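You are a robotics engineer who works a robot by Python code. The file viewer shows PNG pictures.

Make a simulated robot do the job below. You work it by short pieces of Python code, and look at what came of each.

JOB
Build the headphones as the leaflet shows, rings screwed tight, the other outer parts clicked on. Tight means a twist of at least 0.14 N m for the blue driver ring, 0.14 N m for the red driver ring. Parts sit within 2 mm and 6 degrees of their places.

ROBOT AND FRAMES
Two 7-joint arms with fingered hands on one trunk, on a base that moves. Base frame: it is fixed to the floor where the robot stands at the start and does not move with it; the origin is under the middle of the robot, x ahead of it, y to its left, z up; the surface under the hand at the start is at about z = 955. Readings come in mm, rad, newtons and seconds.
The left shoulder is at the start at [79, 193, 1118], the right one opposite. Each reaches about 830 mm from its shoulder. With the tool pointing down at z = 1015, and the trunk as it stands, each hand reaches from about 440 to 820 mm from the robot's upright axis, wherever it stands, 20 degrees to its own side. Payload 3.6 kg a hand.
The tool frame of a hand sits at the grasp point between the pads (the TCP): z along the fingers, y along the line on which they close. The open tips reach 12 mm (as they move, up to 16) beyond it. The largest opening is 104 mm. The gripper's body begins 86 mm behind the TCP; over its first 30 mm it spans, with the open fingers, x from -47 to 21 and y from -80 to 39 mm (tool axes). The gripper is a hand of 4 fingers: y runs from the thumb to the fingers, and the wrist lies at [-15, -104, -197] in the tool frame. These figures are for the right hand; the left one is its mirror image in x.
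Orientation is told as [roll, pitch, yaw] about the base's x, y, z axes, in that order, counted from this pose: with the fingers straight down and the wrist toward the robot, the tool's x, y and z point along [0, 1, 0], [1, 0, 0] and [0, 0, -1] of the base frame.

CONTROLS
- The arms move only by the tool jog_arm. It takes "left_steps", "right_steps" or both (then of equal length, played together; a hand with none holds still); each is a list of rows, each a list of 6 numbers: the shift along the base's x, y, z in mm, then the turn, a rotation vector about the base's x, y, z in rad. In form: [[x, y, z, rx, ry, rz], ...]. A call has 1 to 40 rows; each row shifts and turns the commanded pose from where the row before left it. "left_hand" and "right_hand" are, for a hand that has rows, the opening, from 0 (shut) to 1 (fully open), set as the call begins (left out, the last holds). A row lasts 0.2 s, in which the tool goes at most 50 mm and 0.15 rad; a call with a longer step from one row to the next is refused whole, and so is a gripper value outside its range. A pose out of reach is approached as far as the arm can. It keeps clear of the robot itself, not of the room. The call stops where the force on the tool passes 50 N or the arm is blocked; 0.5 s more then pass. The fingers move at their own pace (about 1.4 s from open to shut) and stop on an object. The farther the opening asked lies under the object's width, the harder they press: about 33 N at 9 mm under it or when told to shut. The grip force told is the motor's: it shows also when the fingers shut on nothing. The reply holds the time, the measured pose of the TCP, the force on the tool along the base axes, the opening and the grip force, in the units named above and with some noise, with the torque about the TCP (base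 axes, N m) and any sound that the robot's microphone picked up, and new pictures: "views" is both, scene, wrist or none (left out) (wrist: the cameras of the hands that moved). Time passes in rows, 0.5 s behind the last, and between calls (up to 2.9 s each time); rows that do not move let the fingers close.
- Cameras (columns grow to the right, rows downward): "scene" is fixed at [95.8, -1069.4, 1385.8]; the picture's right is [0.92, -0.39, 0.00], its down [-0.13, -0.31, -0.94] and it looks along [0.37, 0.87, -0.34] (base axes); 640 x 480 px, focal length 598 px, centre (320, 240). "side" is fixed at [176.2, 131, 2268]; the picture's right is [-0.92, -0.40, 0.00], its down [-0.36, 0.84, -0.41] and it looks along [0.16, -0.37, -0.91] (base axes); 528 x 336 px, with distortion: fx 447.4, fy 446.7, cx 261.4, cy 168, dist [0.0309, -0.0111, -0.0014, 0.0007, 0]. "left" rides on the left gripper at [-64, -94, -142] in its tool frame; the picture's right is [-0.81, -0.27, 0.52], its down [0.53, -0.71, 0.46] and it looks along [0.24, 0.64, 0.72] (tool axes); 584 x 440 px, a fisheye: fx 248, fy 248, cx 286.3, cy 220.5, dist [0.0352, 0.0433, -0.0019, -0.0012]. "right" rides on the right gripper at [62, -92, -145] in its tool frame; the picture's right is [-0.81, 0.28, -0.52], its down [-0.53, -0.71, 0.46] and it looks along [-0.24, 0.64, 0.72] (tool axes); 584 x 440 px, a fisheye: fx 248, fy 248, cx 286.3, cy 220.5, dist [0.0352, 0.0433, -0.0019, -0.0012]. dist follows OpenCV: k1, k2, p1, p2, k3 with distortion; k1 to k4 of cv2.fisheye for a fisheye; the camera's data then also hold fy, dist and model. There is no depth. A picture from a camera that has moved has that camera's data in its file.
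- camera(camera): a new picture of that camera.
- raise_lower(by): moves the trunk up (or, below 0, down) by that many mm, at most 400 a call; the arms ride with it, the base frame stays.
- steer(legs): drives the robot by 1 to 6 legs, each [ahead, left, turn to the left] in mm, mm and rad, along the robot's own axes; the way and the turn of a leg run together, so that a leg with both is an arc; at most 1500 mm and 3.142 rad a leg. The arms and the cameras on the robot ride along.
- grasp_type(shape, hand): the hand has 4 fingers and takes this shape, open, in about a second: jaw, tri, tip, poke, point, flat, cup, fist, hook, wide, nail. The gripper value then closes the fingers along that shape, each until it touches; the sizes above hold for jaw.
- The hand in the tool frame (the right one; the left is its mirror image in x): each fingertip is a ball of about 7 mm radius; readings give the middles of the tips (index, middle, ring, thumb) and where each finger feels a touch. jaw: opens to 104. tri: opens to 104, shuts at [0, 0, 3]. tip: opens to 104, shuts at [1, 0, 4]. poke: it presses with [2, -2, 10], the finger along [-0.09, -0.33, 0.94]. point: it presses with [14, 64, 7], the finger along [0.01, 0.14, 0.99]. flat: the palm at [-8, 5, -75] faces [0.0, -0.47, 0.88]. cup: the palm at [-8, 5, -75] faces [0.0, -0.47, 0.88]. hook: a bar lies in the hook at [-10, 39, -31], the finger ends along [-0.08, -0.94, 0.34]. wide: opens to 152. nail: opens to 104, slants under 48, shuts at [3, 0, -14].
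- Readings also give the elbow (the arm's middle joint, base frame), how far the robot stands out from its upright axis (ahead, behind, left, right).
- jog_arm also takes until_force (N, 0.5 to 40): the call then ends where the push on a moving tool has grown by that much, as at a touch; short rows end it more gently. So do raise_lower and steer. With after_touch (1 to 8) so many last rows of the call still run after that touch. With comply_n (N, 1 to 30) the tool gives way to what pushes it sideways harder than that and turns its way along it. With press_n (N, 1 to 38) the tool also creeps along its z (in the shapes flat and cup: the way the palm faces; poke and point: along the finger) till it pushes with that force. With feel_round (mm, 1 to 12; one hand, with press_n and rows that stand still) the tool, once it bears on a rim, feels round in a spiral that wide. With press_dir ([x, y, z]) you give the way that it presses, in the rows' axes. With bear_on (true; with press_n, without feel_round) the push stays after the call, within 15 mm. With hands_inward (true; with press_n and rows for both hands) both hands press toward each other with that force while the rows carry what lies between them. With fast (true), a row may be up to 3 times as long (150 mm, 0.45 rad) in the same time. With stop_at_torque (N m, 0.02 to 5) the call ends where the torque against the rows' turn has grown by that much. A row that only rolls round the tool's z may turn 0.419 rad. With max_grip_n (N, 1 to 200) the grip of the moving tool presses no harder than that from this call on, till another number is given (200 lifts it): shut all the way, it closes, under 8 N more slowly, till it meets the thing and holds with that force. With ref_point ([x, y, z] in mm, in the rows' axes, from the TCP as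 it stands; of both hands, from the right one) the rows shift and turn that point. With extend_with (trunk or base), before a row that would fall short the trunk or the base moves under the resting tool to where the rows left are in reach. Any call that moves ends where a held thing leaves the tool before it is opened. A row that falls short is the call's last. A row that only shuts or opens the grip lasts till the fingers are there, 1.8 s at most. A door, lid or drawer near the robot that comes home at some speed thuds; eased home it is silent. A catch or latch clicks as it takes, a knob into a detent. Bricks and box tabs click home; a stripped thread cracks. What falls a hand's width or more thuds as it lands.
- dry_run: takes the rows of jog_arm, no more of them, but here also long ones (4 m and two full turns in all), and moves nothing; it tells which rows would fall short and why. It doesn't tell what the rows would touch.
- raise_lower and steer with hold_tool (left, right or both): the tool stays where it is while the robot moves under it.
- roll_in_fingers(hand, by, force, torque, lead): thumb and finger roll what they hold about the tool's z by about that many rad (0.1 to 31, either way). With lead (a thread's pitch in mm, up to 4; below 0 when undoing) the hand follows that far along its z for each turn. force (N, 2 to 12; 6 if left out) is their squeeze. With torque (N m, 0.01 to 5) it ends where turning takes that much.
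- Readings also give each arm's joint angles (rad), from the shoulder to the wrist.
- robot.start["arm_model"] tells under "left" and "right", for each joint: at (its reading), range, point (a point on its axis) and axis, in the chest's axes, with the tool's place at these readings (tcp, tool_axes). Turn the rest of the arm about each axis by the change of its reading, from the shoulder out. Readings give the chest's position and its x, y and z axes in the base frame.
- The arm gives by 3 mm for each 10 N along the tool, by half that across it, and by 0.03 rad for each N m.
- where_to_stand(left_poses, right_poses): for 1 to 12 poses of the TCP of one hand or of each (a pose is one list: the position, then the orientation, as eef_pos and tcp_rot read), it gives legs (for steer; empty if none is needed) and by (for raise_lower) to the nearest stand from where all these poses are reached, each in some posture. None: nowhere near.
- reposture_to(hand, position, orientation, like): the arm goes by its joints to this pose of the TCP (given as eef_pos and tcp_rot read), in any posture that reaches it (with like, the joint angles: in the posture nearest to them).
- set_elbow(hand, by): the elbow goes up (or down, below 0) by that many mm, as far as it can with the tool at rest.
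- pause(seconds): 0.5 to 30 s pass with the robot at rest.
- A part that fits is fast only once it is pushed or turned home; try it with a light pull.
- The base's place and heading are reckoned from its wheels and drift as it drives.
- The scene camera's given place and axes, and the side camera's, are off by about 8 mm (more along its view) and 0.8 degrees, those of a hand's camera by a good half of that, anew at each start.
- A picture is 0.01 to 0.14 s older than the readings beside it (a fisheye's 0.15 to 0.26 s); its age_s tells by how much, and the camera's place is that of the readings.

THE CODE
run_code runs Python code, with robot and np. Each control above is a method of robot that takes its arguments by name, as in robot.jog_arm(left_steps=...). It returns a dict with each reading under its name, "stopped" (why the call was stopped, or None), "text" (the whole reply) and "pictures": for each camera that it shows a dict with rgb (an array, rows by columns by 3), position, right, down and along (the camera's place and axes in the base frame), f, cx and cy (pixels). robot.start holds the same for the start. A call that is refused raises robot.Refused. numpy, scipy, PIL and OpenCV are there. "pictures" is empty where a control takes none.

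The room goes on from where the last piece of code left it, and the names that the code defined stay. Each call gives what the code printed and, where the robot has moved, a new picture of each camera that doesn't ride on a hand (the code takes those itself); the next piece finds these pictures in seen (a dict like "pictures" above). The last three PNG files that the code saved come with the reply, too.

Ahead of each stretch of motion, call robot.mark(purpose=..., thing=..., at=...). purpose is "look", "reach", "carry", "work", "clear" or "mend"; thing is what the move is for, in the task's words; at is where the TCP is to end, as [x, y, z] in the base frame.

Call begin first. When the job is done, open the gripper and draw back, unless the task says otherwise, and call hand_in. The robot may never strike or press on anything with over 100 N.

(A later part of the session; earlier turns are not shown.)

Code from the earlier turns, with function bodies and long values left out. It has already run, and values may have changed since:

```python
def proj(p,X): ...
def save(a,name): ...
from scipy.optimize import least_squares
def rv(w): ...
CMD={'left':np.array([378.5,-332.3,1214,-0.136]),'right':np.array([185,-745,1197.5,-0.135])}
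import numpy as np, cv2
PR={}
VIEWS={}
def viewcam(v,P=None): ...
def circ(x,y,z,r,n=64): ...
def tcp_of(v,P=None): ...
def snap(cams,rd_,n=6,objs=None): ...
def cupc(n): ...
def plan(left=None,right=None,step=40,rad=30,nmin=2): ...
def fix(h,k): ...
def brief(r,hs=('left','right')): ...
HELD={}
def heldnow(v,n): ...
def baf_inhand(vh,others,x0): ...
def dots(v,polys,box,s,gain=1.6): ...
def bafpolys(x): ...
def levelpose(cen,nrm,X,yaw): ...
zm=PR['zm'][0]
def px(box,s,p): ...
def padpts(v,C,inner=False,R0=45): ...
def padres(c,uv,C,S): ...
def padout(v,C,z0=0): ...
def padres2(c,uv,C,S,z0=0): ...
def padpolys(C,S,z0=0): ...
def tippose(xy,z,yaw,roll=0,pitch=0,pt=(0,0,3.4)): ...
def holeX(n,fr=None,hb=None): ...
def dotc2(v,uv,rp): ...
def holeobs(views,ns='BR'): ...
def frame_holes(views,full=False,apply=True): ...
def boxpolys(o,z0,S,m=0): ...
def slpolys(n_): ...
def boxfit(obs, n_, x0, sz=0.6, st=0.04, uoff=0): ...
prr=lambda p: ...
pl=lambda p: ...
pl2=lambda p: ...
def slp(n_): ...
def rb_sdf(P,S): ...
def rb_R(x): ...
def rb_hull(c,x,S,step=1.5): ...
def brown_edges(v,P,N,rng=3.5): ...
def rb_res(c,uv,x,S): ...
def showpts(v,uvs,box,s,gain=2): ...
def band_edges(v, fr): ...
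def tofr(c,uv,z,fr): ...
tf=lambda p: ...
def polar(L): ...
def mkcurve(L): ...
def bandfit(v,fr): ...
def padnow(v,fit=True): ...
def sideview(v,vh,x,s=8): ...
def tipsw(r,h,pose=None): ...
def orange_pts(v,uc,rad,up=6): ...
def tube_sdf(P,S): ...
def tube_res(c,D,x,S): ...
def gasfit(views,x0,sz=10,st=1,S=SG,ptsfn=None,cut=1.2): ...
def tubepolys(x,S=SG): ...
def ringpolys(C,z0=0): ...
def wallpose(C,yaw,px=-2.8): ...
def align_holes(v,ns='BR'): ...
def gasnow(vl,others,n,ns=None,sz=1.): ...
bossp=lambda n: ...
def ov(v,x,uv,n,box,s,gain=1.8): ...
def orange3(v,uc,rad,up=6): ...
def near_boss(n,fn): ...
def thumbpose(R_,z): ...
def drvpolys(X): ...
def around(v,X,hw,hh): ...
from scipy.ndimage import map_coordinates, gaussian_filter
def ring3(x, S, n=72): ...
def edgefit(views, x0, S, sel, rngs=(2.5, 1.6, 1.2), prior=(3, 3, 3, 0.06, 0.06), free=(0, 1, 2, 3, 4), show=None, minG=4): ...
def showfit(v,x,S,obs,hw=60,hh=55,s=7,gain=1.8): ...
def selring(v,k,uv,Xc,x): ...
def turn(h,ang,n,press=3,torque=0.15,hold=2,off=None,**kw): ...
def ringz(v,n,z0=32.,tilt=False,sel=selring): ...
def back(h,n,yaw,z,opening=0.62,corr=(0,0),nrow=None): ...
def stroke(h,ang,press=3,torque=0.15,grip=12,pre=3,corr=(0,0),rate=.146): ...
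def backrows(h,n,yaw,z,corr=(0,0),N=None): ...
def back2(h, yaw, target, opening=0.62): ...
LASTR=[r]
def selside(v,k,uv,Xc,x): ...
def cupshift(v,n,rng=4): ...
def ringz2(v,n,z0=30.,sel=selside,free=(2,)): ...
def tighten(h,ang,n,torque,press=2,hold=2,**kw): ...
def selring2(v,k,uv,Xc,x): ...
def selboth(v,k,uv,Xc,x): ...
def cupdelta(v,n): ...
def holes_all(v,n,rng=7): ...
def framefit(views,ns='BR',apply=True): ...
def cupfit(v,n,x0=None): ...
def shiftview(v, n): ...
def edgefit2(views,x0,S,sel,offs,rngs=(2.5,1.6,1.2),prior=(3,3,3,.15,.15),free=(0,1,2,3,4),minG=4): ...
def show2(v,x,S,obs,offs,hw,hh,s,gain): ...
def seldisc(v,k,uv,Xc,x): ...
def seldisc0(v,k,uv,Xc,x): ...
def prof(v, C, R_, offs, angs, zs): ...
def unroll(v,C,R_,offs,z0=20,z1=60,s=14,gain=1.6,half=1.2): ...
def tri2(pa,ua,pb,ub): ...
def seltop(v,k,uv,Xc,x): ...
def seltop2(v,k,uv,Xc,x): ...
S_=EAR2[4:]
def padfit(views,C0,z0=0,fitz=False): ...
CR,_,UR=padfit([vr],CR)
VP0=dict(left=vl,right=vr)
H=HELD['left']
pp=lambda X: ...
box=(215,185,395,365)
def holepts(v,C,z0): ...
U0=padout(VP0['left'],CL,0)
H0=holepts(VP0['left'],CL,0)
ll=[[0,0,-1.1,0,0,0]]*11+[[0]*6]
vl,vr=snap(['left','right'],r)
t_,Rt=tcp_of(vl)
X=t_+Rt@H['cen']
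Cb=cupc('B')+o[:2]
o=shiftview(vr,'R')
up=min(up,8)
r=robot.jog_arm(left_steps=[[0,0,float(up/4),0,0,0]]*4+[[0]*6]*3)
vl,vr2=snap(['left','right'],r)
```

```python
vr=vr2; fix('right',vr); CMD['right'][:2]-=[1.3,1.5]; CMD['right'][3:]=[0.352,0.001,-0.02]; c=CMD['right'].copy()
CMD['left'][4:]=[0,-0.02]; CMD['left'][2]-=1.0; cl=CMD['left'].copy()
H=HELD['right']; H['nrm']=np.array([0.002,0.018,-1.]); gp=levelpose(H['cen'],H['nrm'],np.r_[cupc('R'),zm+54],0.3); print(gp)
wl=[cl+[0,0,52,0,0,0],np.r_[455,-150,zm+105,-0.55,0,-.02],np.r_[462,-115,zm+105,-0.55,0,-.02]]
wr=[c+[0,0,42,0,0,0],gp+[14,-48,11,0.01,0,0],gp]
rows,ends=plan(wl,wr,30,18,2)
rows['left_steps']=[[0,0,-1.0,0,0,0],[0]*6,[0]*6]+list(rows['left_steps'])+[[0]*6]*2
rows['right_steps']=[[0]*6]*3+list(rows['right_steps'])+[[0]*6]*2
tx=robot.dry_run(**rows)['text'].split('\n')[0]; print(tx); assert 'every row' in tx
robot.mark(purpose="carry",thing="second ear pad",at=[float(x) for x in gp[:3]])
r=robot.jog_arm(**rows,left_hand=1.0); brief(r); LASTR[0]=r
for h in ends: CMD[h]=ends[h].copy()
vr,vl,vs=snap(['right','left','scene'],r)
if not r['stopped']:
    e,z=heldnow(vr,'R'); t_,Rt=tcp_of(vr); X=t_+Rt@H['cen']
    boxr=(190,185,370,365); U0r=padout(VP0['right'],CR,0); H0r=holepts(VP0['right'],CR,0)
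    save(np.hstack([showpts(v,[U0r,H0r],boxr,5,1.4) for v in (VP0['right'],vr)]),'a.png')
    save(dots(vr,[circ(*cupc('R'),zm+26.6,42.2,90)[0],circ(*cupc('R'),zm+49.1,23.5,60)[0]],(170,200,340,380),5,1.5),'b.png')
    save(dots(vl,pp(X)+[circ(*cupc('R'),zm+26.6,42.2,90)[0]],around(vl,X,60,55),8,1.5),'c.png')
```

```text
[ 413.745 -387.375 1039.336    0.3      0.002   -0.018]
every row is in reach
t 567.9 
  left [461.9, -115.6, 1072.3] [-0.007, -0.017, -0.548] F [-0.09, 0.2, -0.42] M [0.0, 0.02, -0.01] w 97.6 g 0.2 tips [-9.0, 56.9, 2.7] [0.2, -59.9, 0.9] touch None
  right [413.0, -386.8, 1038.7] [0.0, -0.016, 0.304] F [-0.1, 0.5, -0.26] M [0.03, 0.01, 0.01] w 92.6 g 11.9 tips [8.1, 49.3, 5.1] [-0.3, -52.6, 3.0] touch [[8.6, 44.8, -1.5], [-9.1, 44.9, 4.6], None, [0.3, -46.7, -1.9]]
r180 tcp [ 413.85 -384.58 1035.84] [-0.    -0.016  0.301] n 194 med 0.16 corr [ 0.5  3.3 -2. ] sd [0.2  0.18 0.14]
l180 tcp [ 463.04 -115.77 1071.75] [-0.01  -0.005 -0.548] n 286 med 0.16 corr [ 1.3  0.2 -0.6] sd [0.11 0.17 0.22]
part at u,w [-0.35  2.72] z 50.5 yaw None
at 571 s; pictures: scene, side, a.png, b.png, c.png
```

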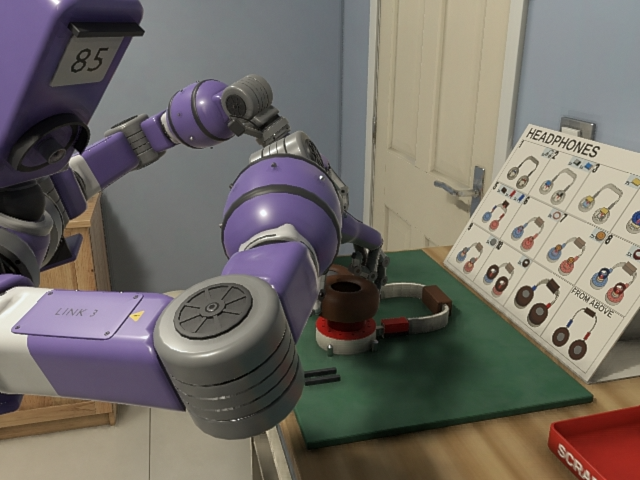

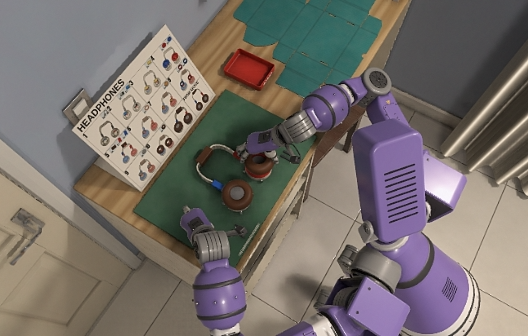

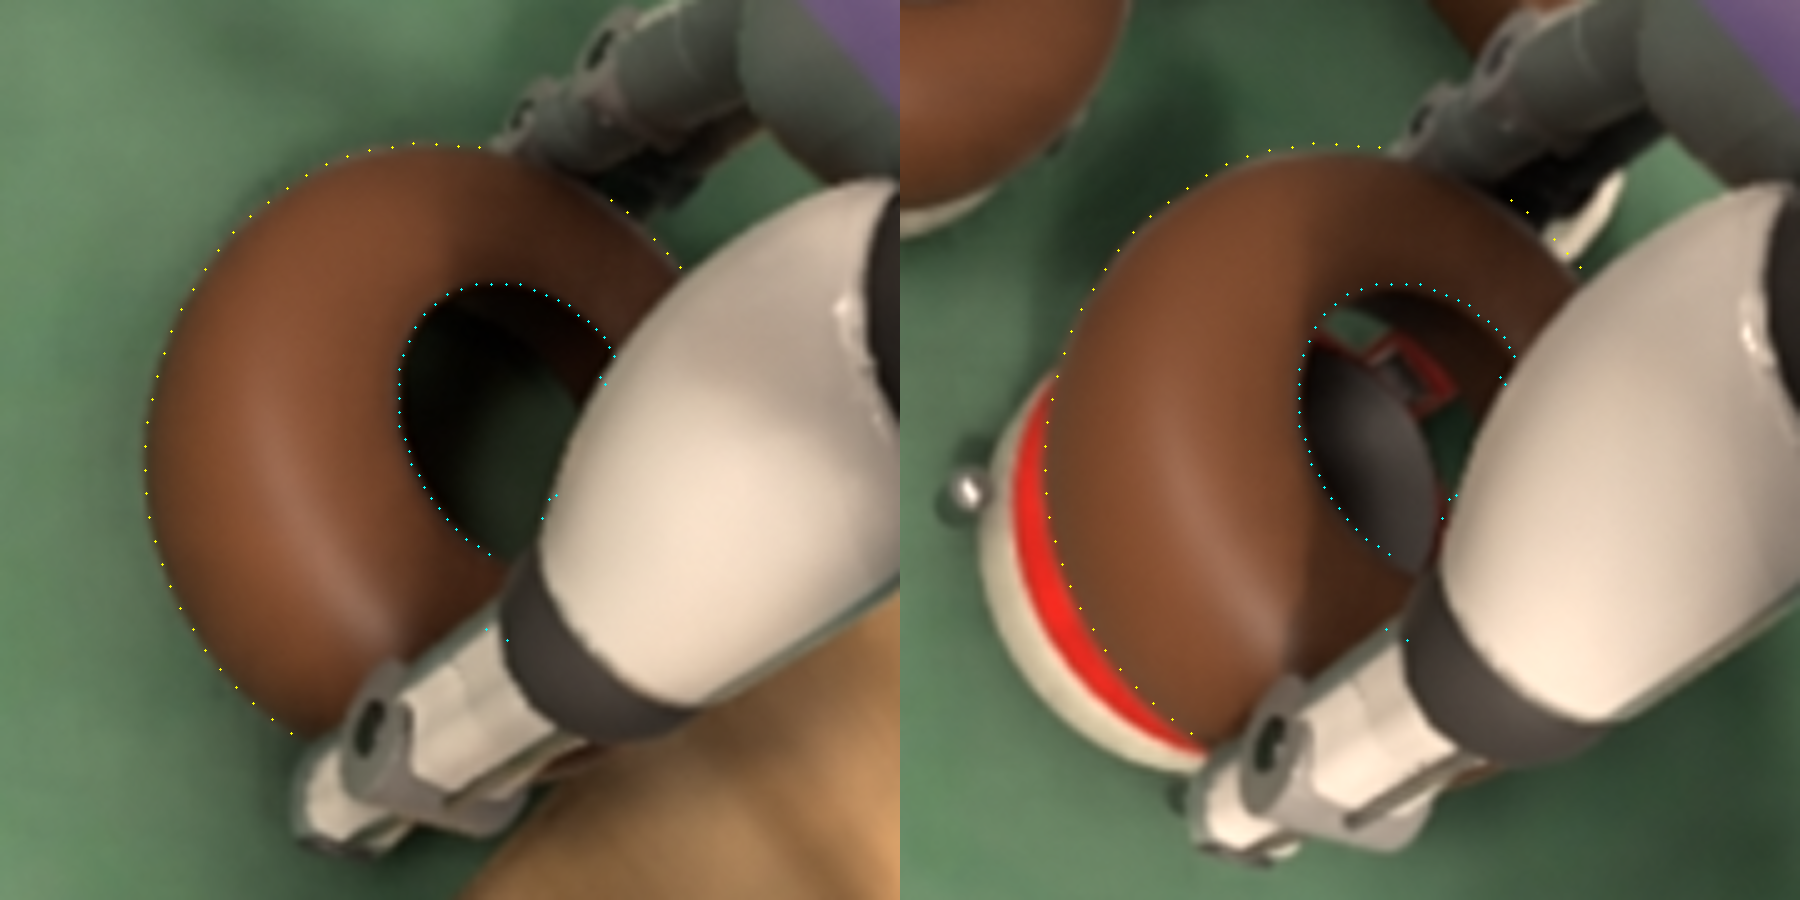

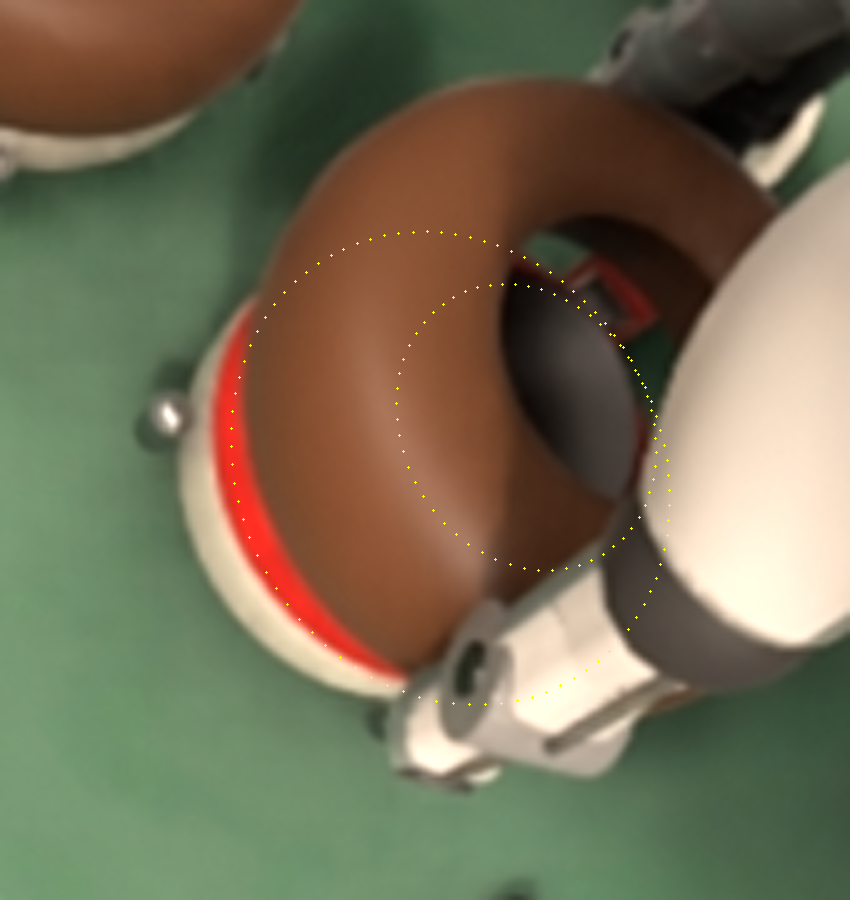

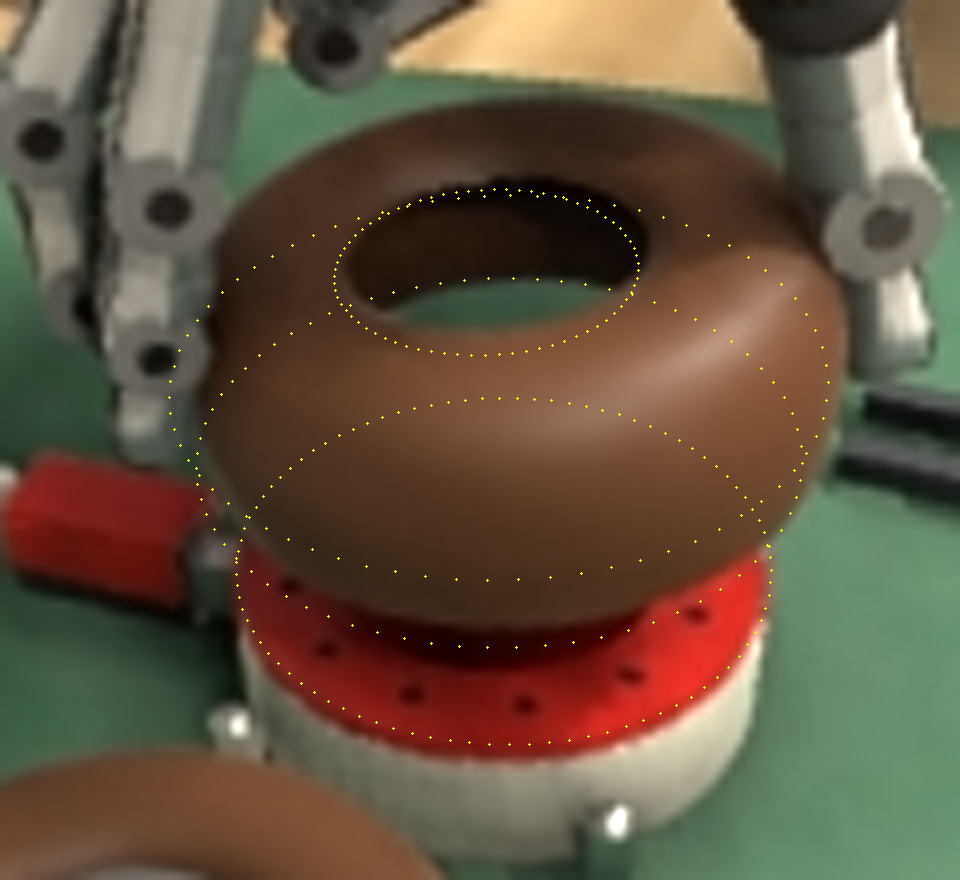

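```python
def flangefit(v,n,angs=None,zf=24.6,Rf=42.2):
    cam=viewcam(v); im=gaussian_filter(v['pic']['rgb'].astype(float),(.4,.4,0)); C=cupc(n); d=cam['position'][:2]-C; a0=np.arctan2(d[1],d[0]); off=np.zeros(2)
    for g in (5,2):
        obs=[]
        for a in a0+np.arange(-1.15,1.16,.06):
            rr=np.arange(Rf-g-2,Rf+g+2,.1); P=np.c_[C[0]+off[0]+rr*np.cos(a),C[1]+off[1]+rr*np.sin(a),np.full(len(rr),zm+zf)]; uv=proj(cam,P)
            c_=np.stack([map_coordinates(im[...,k],uv.T[::-1],order=1) for k in range(3)],1); y=c_[:,1]
            G=y[10:]-y[:-10]; j=G.argmax()
            if G[j]<8 or j<12 or j>len(G)-14: continue
            lo,hi=c_[j-10],c_[j+20]
            if not(lo[0]>2.2*lo[1] and hi[1]>.8*hi[0] and hi[0]>.9*hi[1]): continue
            k=j-10+np.argmax(y[j-10:j+21]>(lo[1]+hi[1])/2); obs.append(P[k,:2])
        obs=np.array(obs); off=least_squares(lambda p:(np.linalg.norm(obs-C-p,axis=1)-Rf)/.3,off,loss='soft_l1').x
    return off,len(obs)
for k in ('r177','r179','l177','l179','l180','s180','r180'):
    v=VIEWS[k]
    try: f_=flangefit(v,'R')
    except Exception as e: f_=('-',0)
    try: p,nh,m=cupfit(v,'R'); h_=(p[:2]-cupc('R')).round(2)
    except Exception as e: h_,nh='-',0
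    print(k,'flange',np.round(f_[0],2) if f_[1] else '-',f_[1],'holes',h_,nh)
```

```text
r177 flange [1.48 0.96] 37 holes [1.48 1.58] 8
r179 flange [1.55 0.88] 37 holes [1.57 1.61] 8
l177 flange [-0.16  0.74] 38 holes [-0.1   0.41] 8
l179 flange [0.07 0.31] 37 holes [0.14 0.07] 8
l180 flange [0.35 1.83] 38 holes [0.32 1.42] 6
s180 flange [-1.03 -1.22] 12 holes [-0.54 -0.14] 7
r180 flange [0.22 3.55] 27 holes [-3.66  0.75] 3
at 571 s; pictures: none, as the robot has not moved
```

```python
def camin(c,x):
    # camera expressed so that the tilted pad at x stands upright at the origin (xy) on z=zm
    Rr=rv(np.array([x[3],x[4],0.])); c=dict(c)
    c['position']=Rr.T@(c['position']-x[:3])+[0,0,zm]
    for k in('right','down','along'): c[k]=Rr.T@c[k]
    return c
def padfit5(items,x0,prior=(4,4,4,.08,.08)):
    def f(x): return np.r_[np.concatenate([padres2(camin(c,x),u,np.zeros(2),S_,0) for c,u in items])/.3,(x-x0)/prior]
    s=least_squares(f,x0,loss='soft_l1',x_scale=[1,1,1,.02,.02],diff_step=None); sd=np.sqrt(np.diag(np.linalg.inv(s.jac.T@s.jac)))
    print('pad',(s.x-[0,0,zm,0,0]).round(3),'sd',sd.round(3),'n',[len(u) for c,u in items],'med',round(np.median(abs(s.fun[:-5]))*.3,2)); return s.x
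def shifted(v,o): c=dict(viewcam(v)); c['position']=c['position']-np.r_[o[:2],0]; return c
OF={'right':np.array([0.65,3.42]),'left':np.array([0.32,1.42]),'scene':np.array([-0.54,-0.14])}
x0=np.r_[cupc('R')+[-2,-1],zm+53,0,0]; items=[]; ims=[]
for v,hw,s_ in((vr,95,4),(vl,63,6),(vs,47,8)):
    u=padout(v,x0[:2]+OF[v['cam']],53); 
    if len(u):
        rs=padres2(camin(shifted(v,OF[v['cam']]),x0),u,np.zeros(2),S_,0); u=u[abs(rs)<4]
    if len(u): items.append((shifted(v,OF[v['cam']]),u))
    ims.append(showpts(v,[u],around(v,x0[:3]+[0,0,15],hw,hw),s_,1.6)[:750,:750])
x=padfit5(items,x0); print('pad-cup',x[:2]-cupc('R'))
save(np.hstack(ims),'a.png')
def padwire(x,o): return [c+np.r_[o,0] for c in ring3(x,((47.3,14),(45,0),(21,31)))]
save(np.hstack([dots(v,padwire(x,OF[v['cam']]),around(v,x[:3]+[0,0,10],hw,hw),s_,1.7)[:750,:750] for v,hw,s_ in((vr,95,4),(vl,63,6),(vs,47,8))]),'b.png')
```

```text
pad [ 409.892 -386.446   55.897    0.191   -0.005] sd [0.645 0.538 0.813 0.036 0.02 ] n [22, 25, 13] med 0.19
pad-cup [-4.146  1.002]
at 571 s; pictures: none, as the robot has not moved
```

```python
print([i.shape for i in ims])
save(np.hstack(ims),'p1.png')
save(np.hstack([dots(v,padwire(x,OF[v['cam']]),around(v,x[:3]+[0,0,10],hw,hw),s_,1.7)[:750,:750] for v,hw,s_ in((vr,95,4),(vl,63,6),(vs,47,8))]),'p2.png')
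print('saved')
```

```text
[(750, 750, 3), (750, 750, 3), (750, 750, 3)]
saved
at 571 s; pictures: none, as the robot has not moved
```

```python
W=[dots(v,padwire(x,OF[v['cam']]),around(v,x[:3]+[0,0,10],hw,hw),s_,1.7)[:750,:750] for v,hw,s_ in((vr,95,4),(vl,63,6),(vs,47,8))]
for i,nm in enumerate('abc'): save(np.hstack([ims[i],W[i]]),nm+'.png')
```

```text
at 571 s; pictures: a.png, b.png, c.png
```

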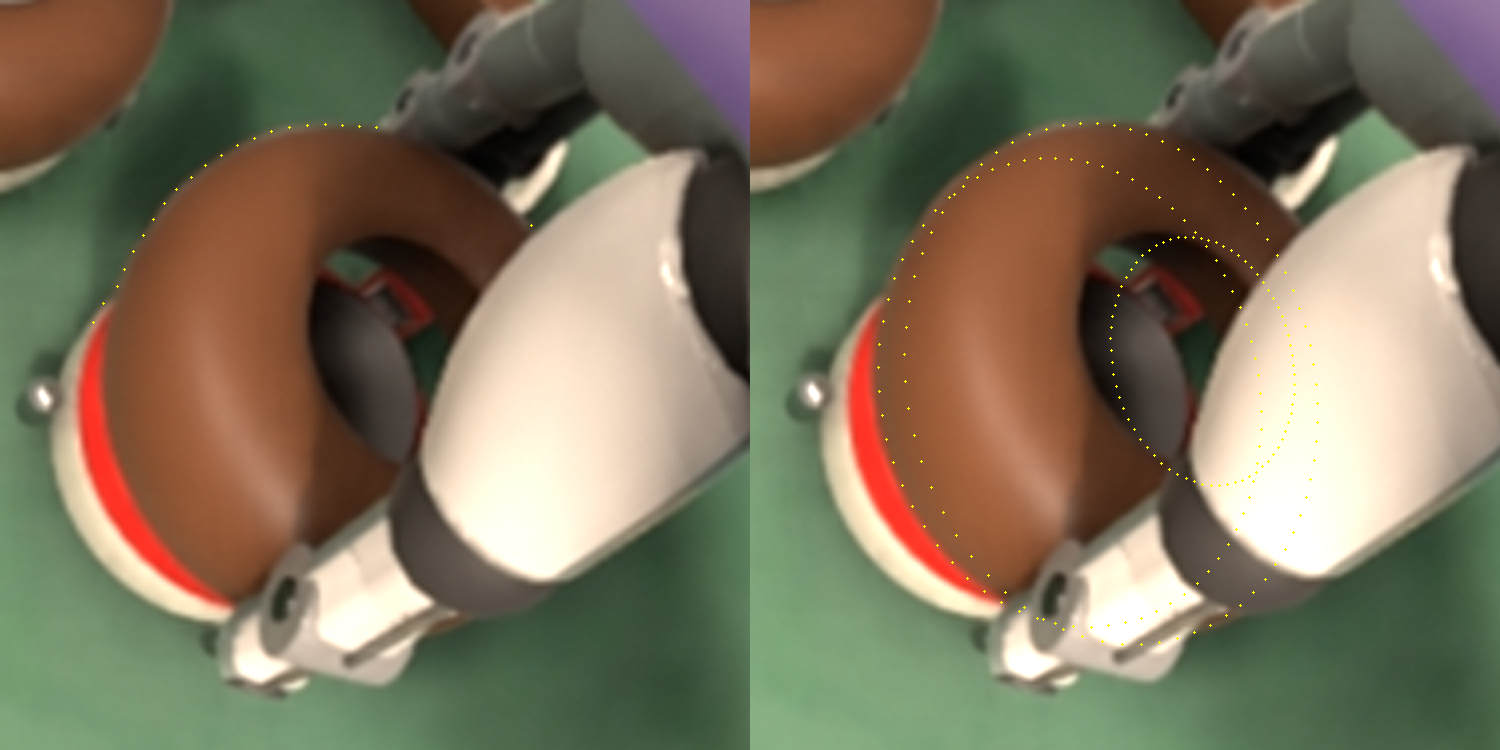

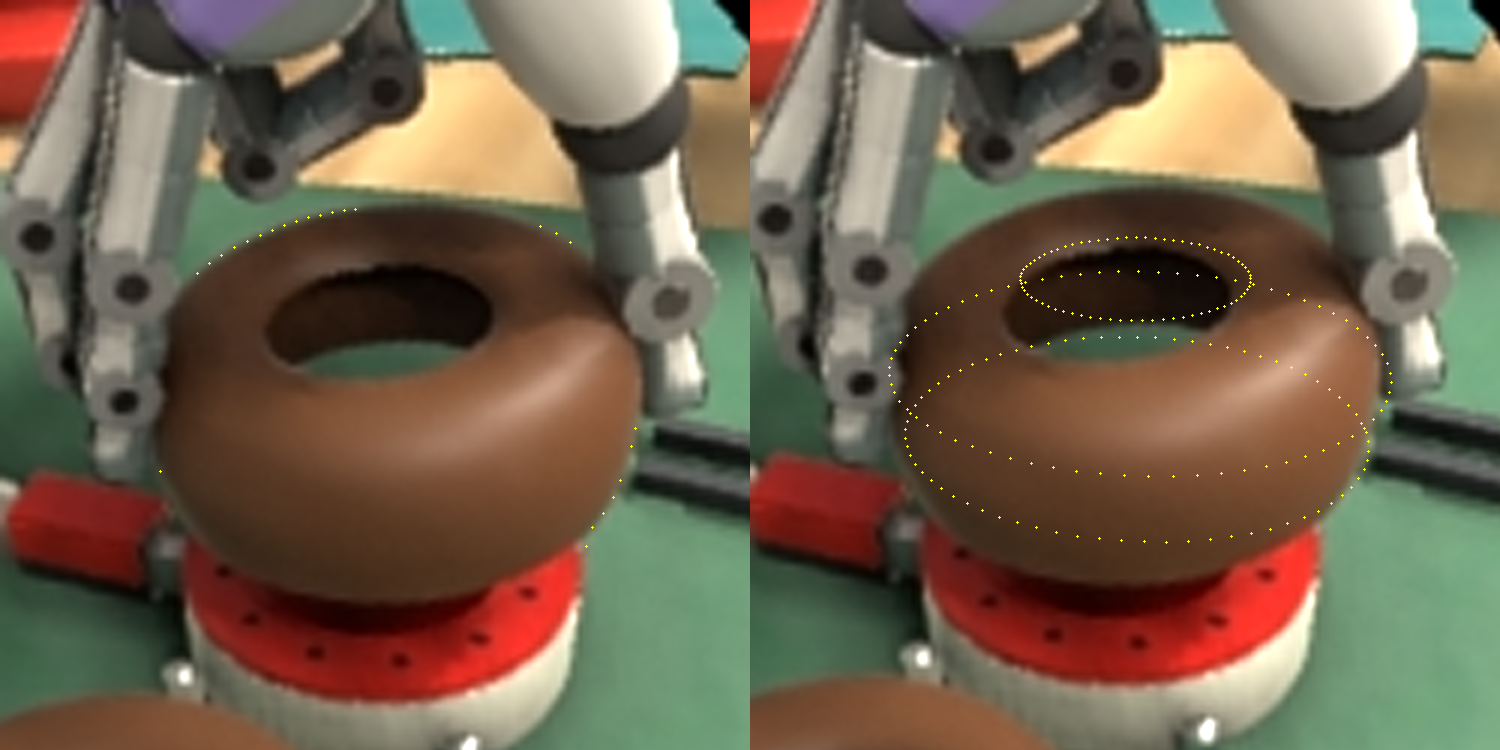

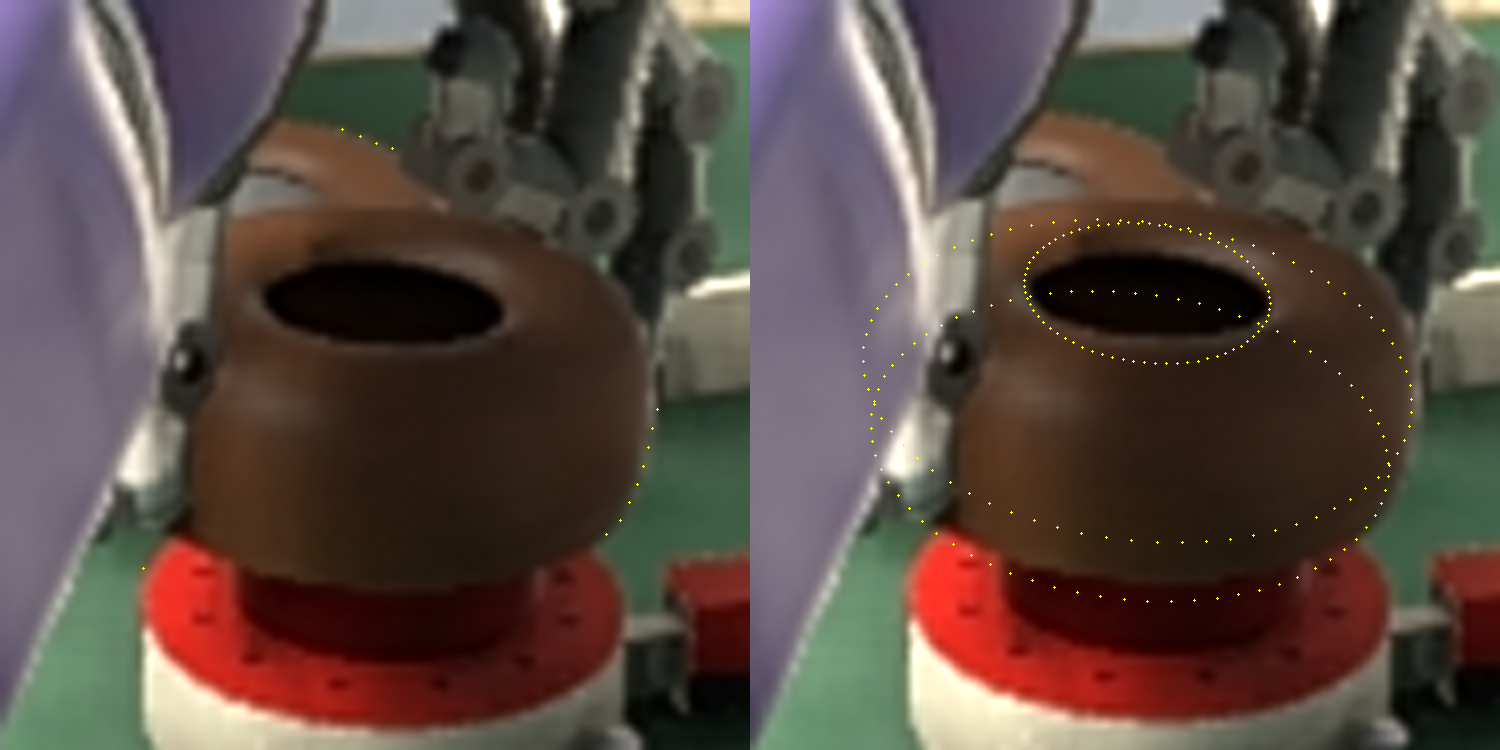

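```python
def facing(v,Xc):
    cam=viewcam(v)['position']; c=Xc.mean(0); rad=(Xc-c); rad/=np.linalg.norm(rad,axis=1)[:,None]; d=cam-Xc; d[:,2]=0; d/=np.linalg.norm(d,axis=1)[:,None]; return (rad*d).sum(1)
def selpad(v,k,uv,Xc,x):
    f=facing(v,Xc); m=[f<-.05,f>.3,f>.55][k]
    if v['cam']=='right' and np.linalg.norm(tcp_of(v)[0][:2]-x[:2])<30:
        m&=(uv[:,0]+0.45*(uv[:,1]-262)<306)&(uv[:,1]<322)
        if k==2: m&=False
    return m
PS=[(21,29.5),(21.3,30.5),(45,0.5)]
cal=[(VIEWS['r174'],None),(VIEWS['s166'],None),(VIEWS['l166'],'L'),(VIEWS['l177'],None),(VIEWS['r122'],None)]
cs={}
for v,w in cal:
    try: cs[v['id']]=padfit([v],PR['o_earL'] if w else (PR['o_earR']+([2,1] if v['id']=='l177' else 0)))[0]
    except Exception as e: print(v['id'],'no',e)
for it in range(3):
    O_=[]
    for v,w in cal:
        if v['id'] not in cs: continue
        xx=np.r_[cs[v['id']],zm,0,0]; _,ob=edgefit2([v],xx,PS,selpad,{v['id']:np.zeros(3)},rngs=(2.0 if it==0 else 1.3,),prior=(1e-3,)*5,free=(0,)); O_+=[(xx,o) for o in ob]
    def f(p):
        S=p.reshape(3,2); Cc={}
        out=[]
        for xx,(v,cam,k,i,q,n_) in O_:
            if v['id'] not in Cc: Cc[v['id']]=[proj(cam,c) for c in ring3(xx,S)]
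            out.append((Cc[v['id']][k][i]-q)@n_/.25)
        return np.r_[out,(p-np.ravel(PS))/2]
    s=least_squares(f,np.ravel(PS),loss='soft_l1'); PS=[tuple(a) for a in s.x.reshape(3,2)]; print('PS',np.round(PS,2),'med',np.median(abs(s.fun))*.25)
offs={v['id']:np.r_[OF[v['cam']],0] for v in (vr,vl,vs)}
x,obs=edgefit2([vr,vl,vs],np.r_[cupc('R')+[-2.3,-.8],zm+52.5,0,0],PS,selpad,offs,rngs=(3,2,1.3))
print('pad-cup',x[:2]-cupc('R'))
save(show2(vr,x,PS,obs,offs,80,80,5,1.5),'a.png'); save(show2(vl,x,PS,obs,offs,55,55,8,1.7),'b.png'); save(show2(vs,x,PS,obs,offs,42,42,10,2.4),'c.png')
```

```text
pad [ 460.36 -544.46] z 0 n [53] med 0.04
pad [ 462.03 -545.65] z 0 n [90] med 0.03
pad [ 519.   -126.66] z 0 n [58] med 0.03
pad [ 462.86 -545.47] z 0 n [42] med 0.06
pad [ 461.9  -546.22] z 0 n [25] med 0.03
fit [ 460.365 -544.463    0.       0.       0.   ] n 48 med 0.27
fit [ 462.026 -545.654    0.       0.       0.   ] n 85 med 0.59
fit [ 518.999 -126.664    0.       0.       0.   ] n 76 med 0.3
fit [ 462.856 -545.465    0.       0.       0.   ] n 84 med 0.47
fit [ 461.903 -546.216    0.       0.       0.   ] n 17 med 0.77
PS [[21.16 29.65]
 [21.79 31.94]
 [45.64 -0.15]] med 0.1682420392288384
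fit [ 460.365 -544.463    0.       0.       0.   ] n 48 med 0.12
fit [ 462.026 -545.654    0.       0.       0.   ] n 85 med 0.11
fit [ 518.999 -126.664    0.       0.       0.   ] n 75 med 0.19
fit [ 462.856 -545.465    0.       0.       0.   ] n 84 med 0.2
fit [ 461.903 -546.216    0.       0.       0.   ] n 21 med 0.29
PS [[21.1  29.72]
 [21.78 31.91]
 [45.68 -0.16]] med 0.1572825069528052
fit [ 460.365 -544.463    0.       0.       0.   ] n 48 med 0.14
fit [ 462.026 -545.654    0.       0.       0.   ] n 85 med 0.11
fit [ 518.999 -126.664    0.       0.       0.   ] n 75 med 0.2
fit [ 462.856 -545.465    0.       0.       0.   ] n 84 med 0.21
fit [ 461.903 -546.216    0.       0.       0.   ] n 21 med 0.28
PS [[21.09 29.72]
 [21.78 31.91]
 [45.68 -0.16]] med 0.160061079099241
fit [ 410.69  -388.426   52.793   -0.004    0.022] n 190 med 0.33
pad-cup [-3.348 -0.977]
at 571 s; pictures: a.png, b.png, c.png
```

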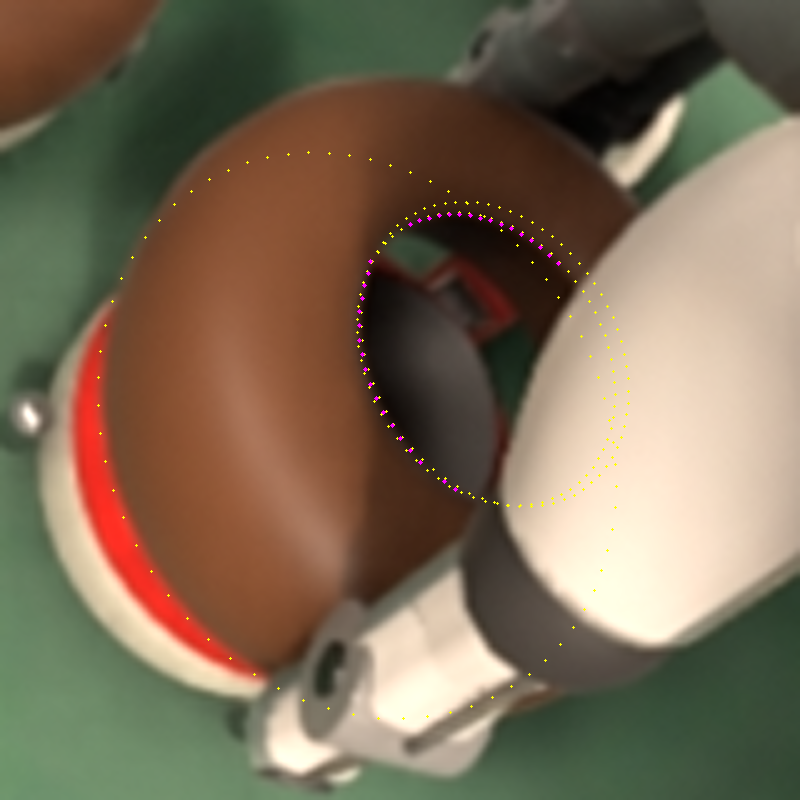

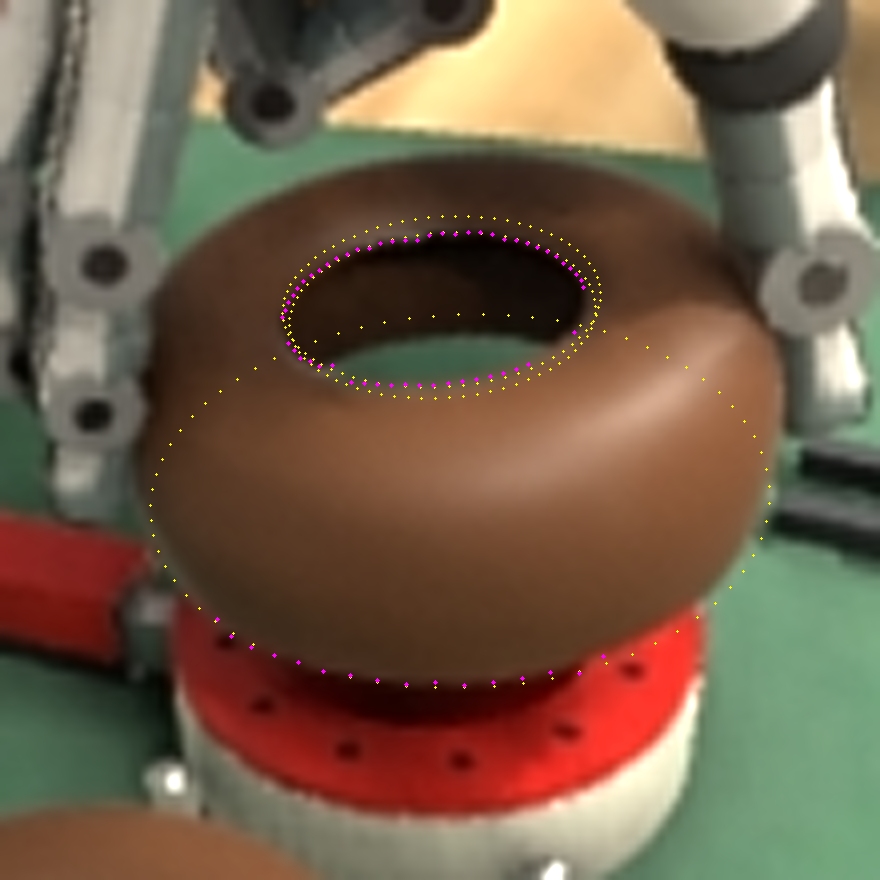

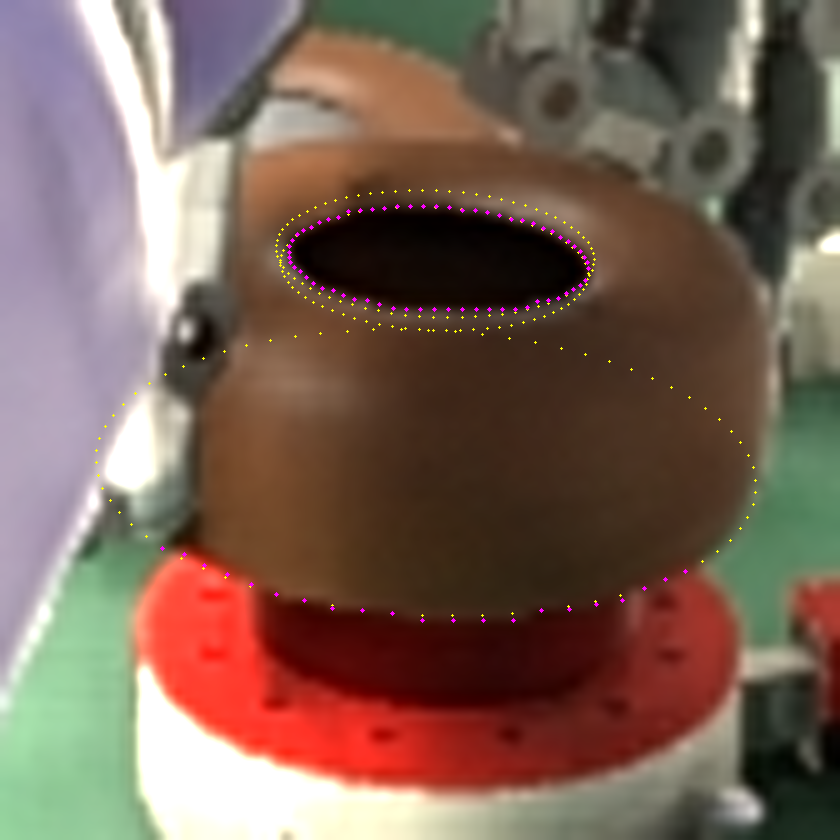

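```python
robot.mark(purpose="carry",thing="second ear pad",at=[416.5,-386.0,1017.3])
rr=[[1.7,0.5,-2.0,0.001,-0.008,0],[1.6,0.5,-3.6,0.001,-0.008,0],[0,0,-5,0,0,0],[0,0,-5,0,0,0],[0,0,-3.7,0,0,0],[0,0,-2.0,0,0,0],[0]*6,[0]*6]
r=robot.jog_arm(right_steps=rr,ref_point=[-2.0,-0.5,-18.0],until_force=3); brief(r,['right']); LASTR[0]=r
vr,vl,vs=snap(['right','left','scene'],r)
def cupoff(v,n='R'):
    o,k=flangefit(v,n); d=viewcam(v)['position'][:2]-cupc(n); d/=np.linalg.norm(d); o=o-d*(0.9 if v['cam']=='scene' else 0.42); print(v['id'],'cup',o.round(2),k); return np.r_[o,0]
offs={}
for v in (vl,vs):
    try: offs[v['id']]=cupoff(v)
    except Exception as e: offs[v['id']]=np.r_[OF[v['cam']],0]; print(v['id'],'kept')
    if np.linalg.norm(offs[v['id']][:2]-OF[v['cam']])>0.9: offs[v['id']]=np.r_[OF[v['cam']],0]; print('kept old')
x,obs=edgefit2([vl,vs],np.r_[cupc('R'),zm+31.5,0,0],PS,selpad,offs,rngs=(2.5,1.8,1.3))
print('pad-cup',x[:2]-cupc('R'))
save(show2(vl,x,PS,obs,offs,55,55,8,1.7),'b.png'); save(show2(vs,x,PS,obs,offs,42,42,10,2.4),'c.png')
save(showpts(vr,[U0r,H0r],(160,170,370,380),4,1.4),'a.png')
```

```text
t 572.9 
  right [417.4, -384.0, 1018.8] [0.002, -0.034, 0.299] F [-0.26, -0.28, -0.04] M [-0.01, 0.03, 0.03] w 92.6 g 12.0 tips [8.1, 49.3, 5.1] [0.4, -53.4, 2.8] touch [[7.7, 45.3, -0.4], [-8.9, 44.9, 4.2], None, [0.2, -47.0, -2.7]]
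r181 tcp [ 416.84 -385.87 1017.58] [ 0.001 -0.031  0.303] n 221 med 0.19 corr [ 0.7 -0.5  0. ] sd [0.18 0.17 0.13]
l181 tcp [ 462.2  -115.5  1071.91] [-0.009 -0.004 -0.548] n 260 med 0.14 corr [ 2.1 -0.4 -1.2] sd [0.11 0.16 0.22]
l181 cup [0.93 1.57] 15
s181 cup [-0.42 -0.42] 9
fit [ 414.235 -385.765   32.599   -0.002    0.014] n 151 med 0.17
pad-cup [0.198 1.683]
at 575 s; pictures: scene, side, b.png, c.png, a.png
```

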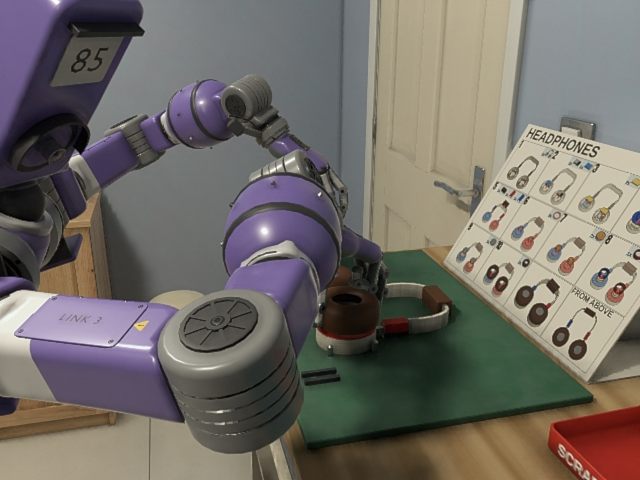

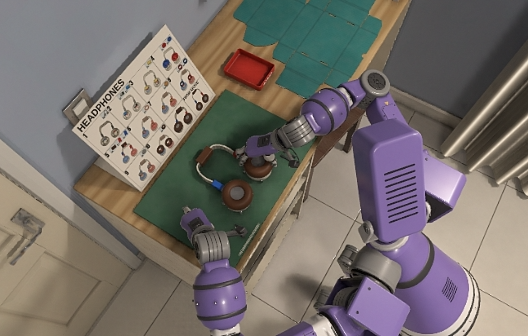

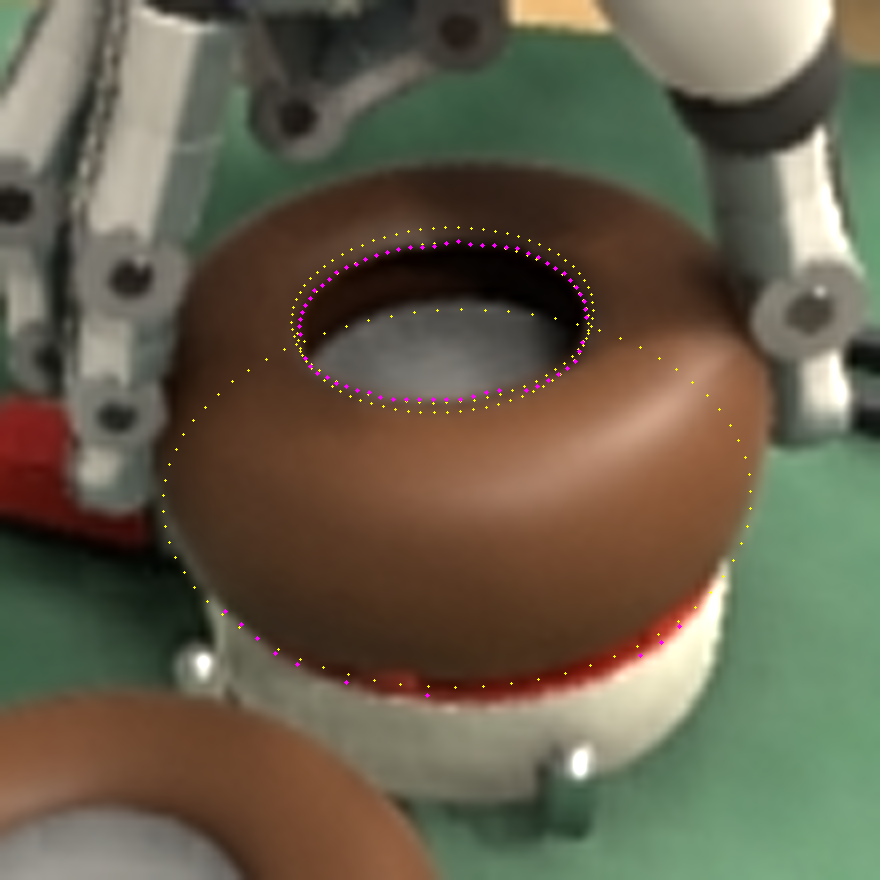

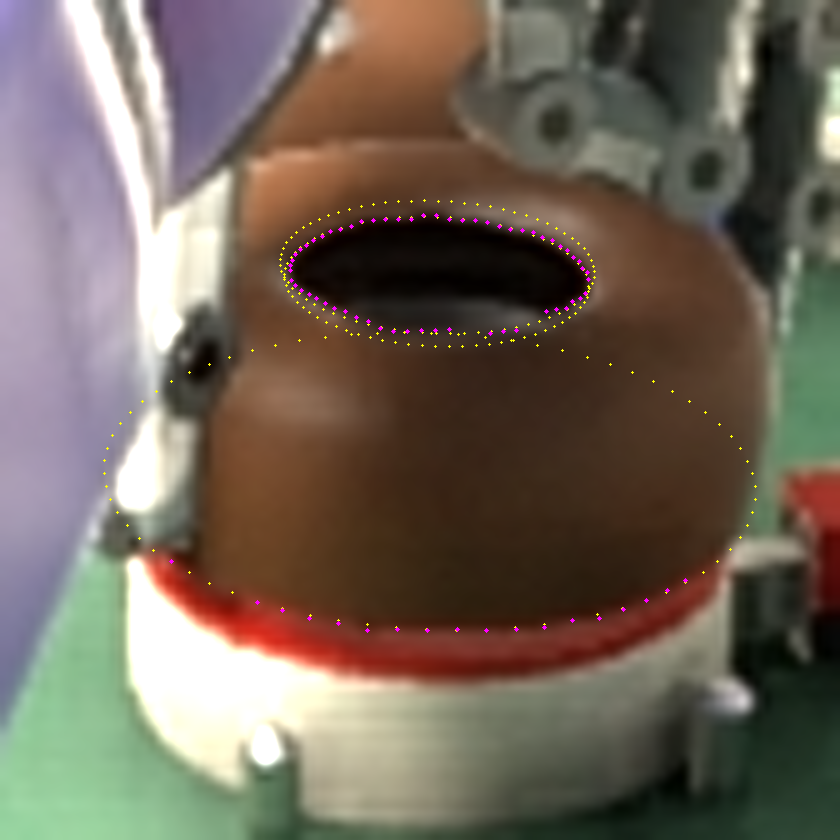

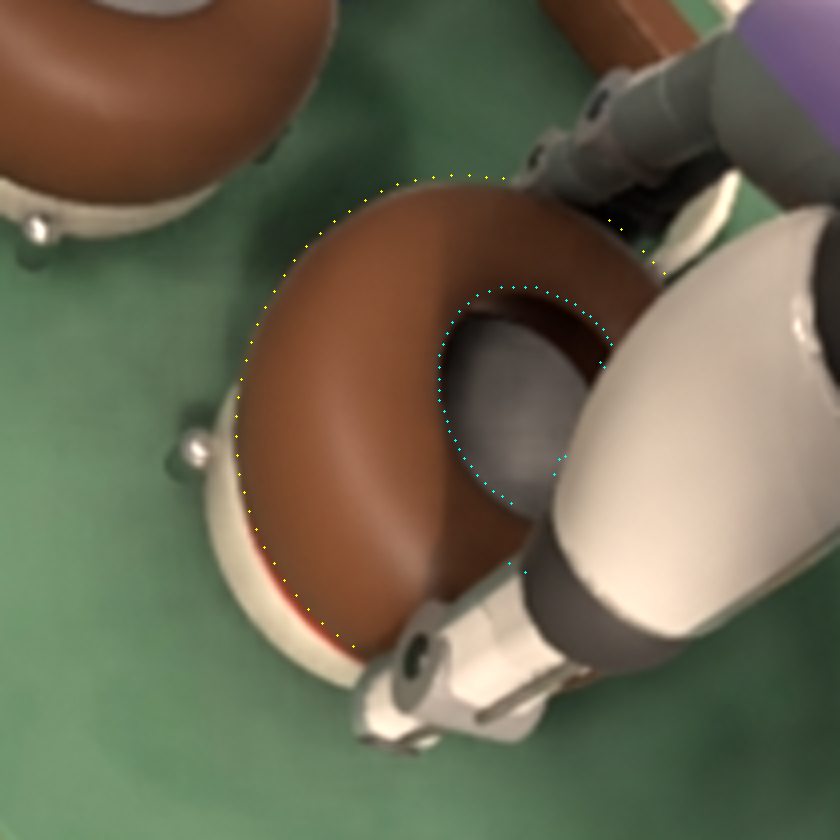

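```python
robot.mark(purpose="work",thing="second ear pad",at=[417.0,-386.0,1007.0])
rr=[[-0.1,-0.9,-0.9,0,-0.003,0],[-0.1,-0.8,-0.9,0,-0.003,0]]+[[0,0,-1.15,0,0,0]]*10+[[0]*6]
r=robot.jog_arm(right_steps=rr,ref_point=[-2.0,-0.5,-18.0],until_force=5); brief(r,['right']); LASTR[0]=r
vr,vl,vs=snap(['right','left','scene'],r)
x,obs=edgefit2([vl,vs],np.r_[cupc('R'),zm+32.6+r['right_eef_pos'][2]-1018.8,0,0],PS,selpad,offs,rngs=(2.5,1.8,1.3))
print('pad-cup',x[:2]-cupc('R'))
save(show2(vl,x,PS,obs,offs,55,55,8,1.7),'b.png'); save(show2(vs,x,PS,obs,offs,42,42,10,2.4),'c.png')
save(showpts(vr,[U0r,H0r],(160,170,370,380),4,1.4),'a.png')
```

```text
t 577.7 heard: snap
  right [415.9, -385.9, 1006.0] [-0.005, -0.042, 0.3] F [-0.2, 1.0, 1.3] M [0.0, 0.02, -0.05] w 91.0 g 12.1 tips [8.1, 49.3, 5.1] [0.4, -53.4, 2.8] touch [[7.8, 45.8, 1.8], [-7.6, 44.8, 4.3], None, [0.8, -46.5, -2.9]]
r182 tcp [ 416.31 -387.06 1006.57] [-0.008 -0.038  0.302] n 204 med 0.15 corr [-1.1  1.1  1.5] sd [0.17 0.16 0.14]
l182 tcp [ 462.1  -115.3  1071.94] [-0.01  -0.004 -0.548] n 261 med 0.14 corr [ 2.  -0.4 -1.2] sd [0.11 0.17 0.22]
Traceback (most recent call last):
  File "code252", line 5, in <module>
    x,obs=edgefit2([vl,vs],np.r_[cupc('R'),zm+32.6+r['right_eef_pos'][2]-1018.8,0,0],PS,selpad,offs,rngs=(2.5,1.8,1.3))
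          ~~~~~~~~^^^^^^^^^^^^^^^^^^^^^^^^^^^^^^^^^^^^^^^^^^^^^^^^^^^^^^^^^^^^^^^^^^^^^^^^^^^^^^^^^^^^^^^^^^^^^^^^^^^^^
  File "code219", line 7, in edgefit2
    c=dict(viewcam(v)); c['position']=c['position']-offs[v['id']]; cams[v['id']]=c
                                                    ~~~~^^^^^^^^^
KeyError: 'l182'
at 580 s; pictures: scene, side
```

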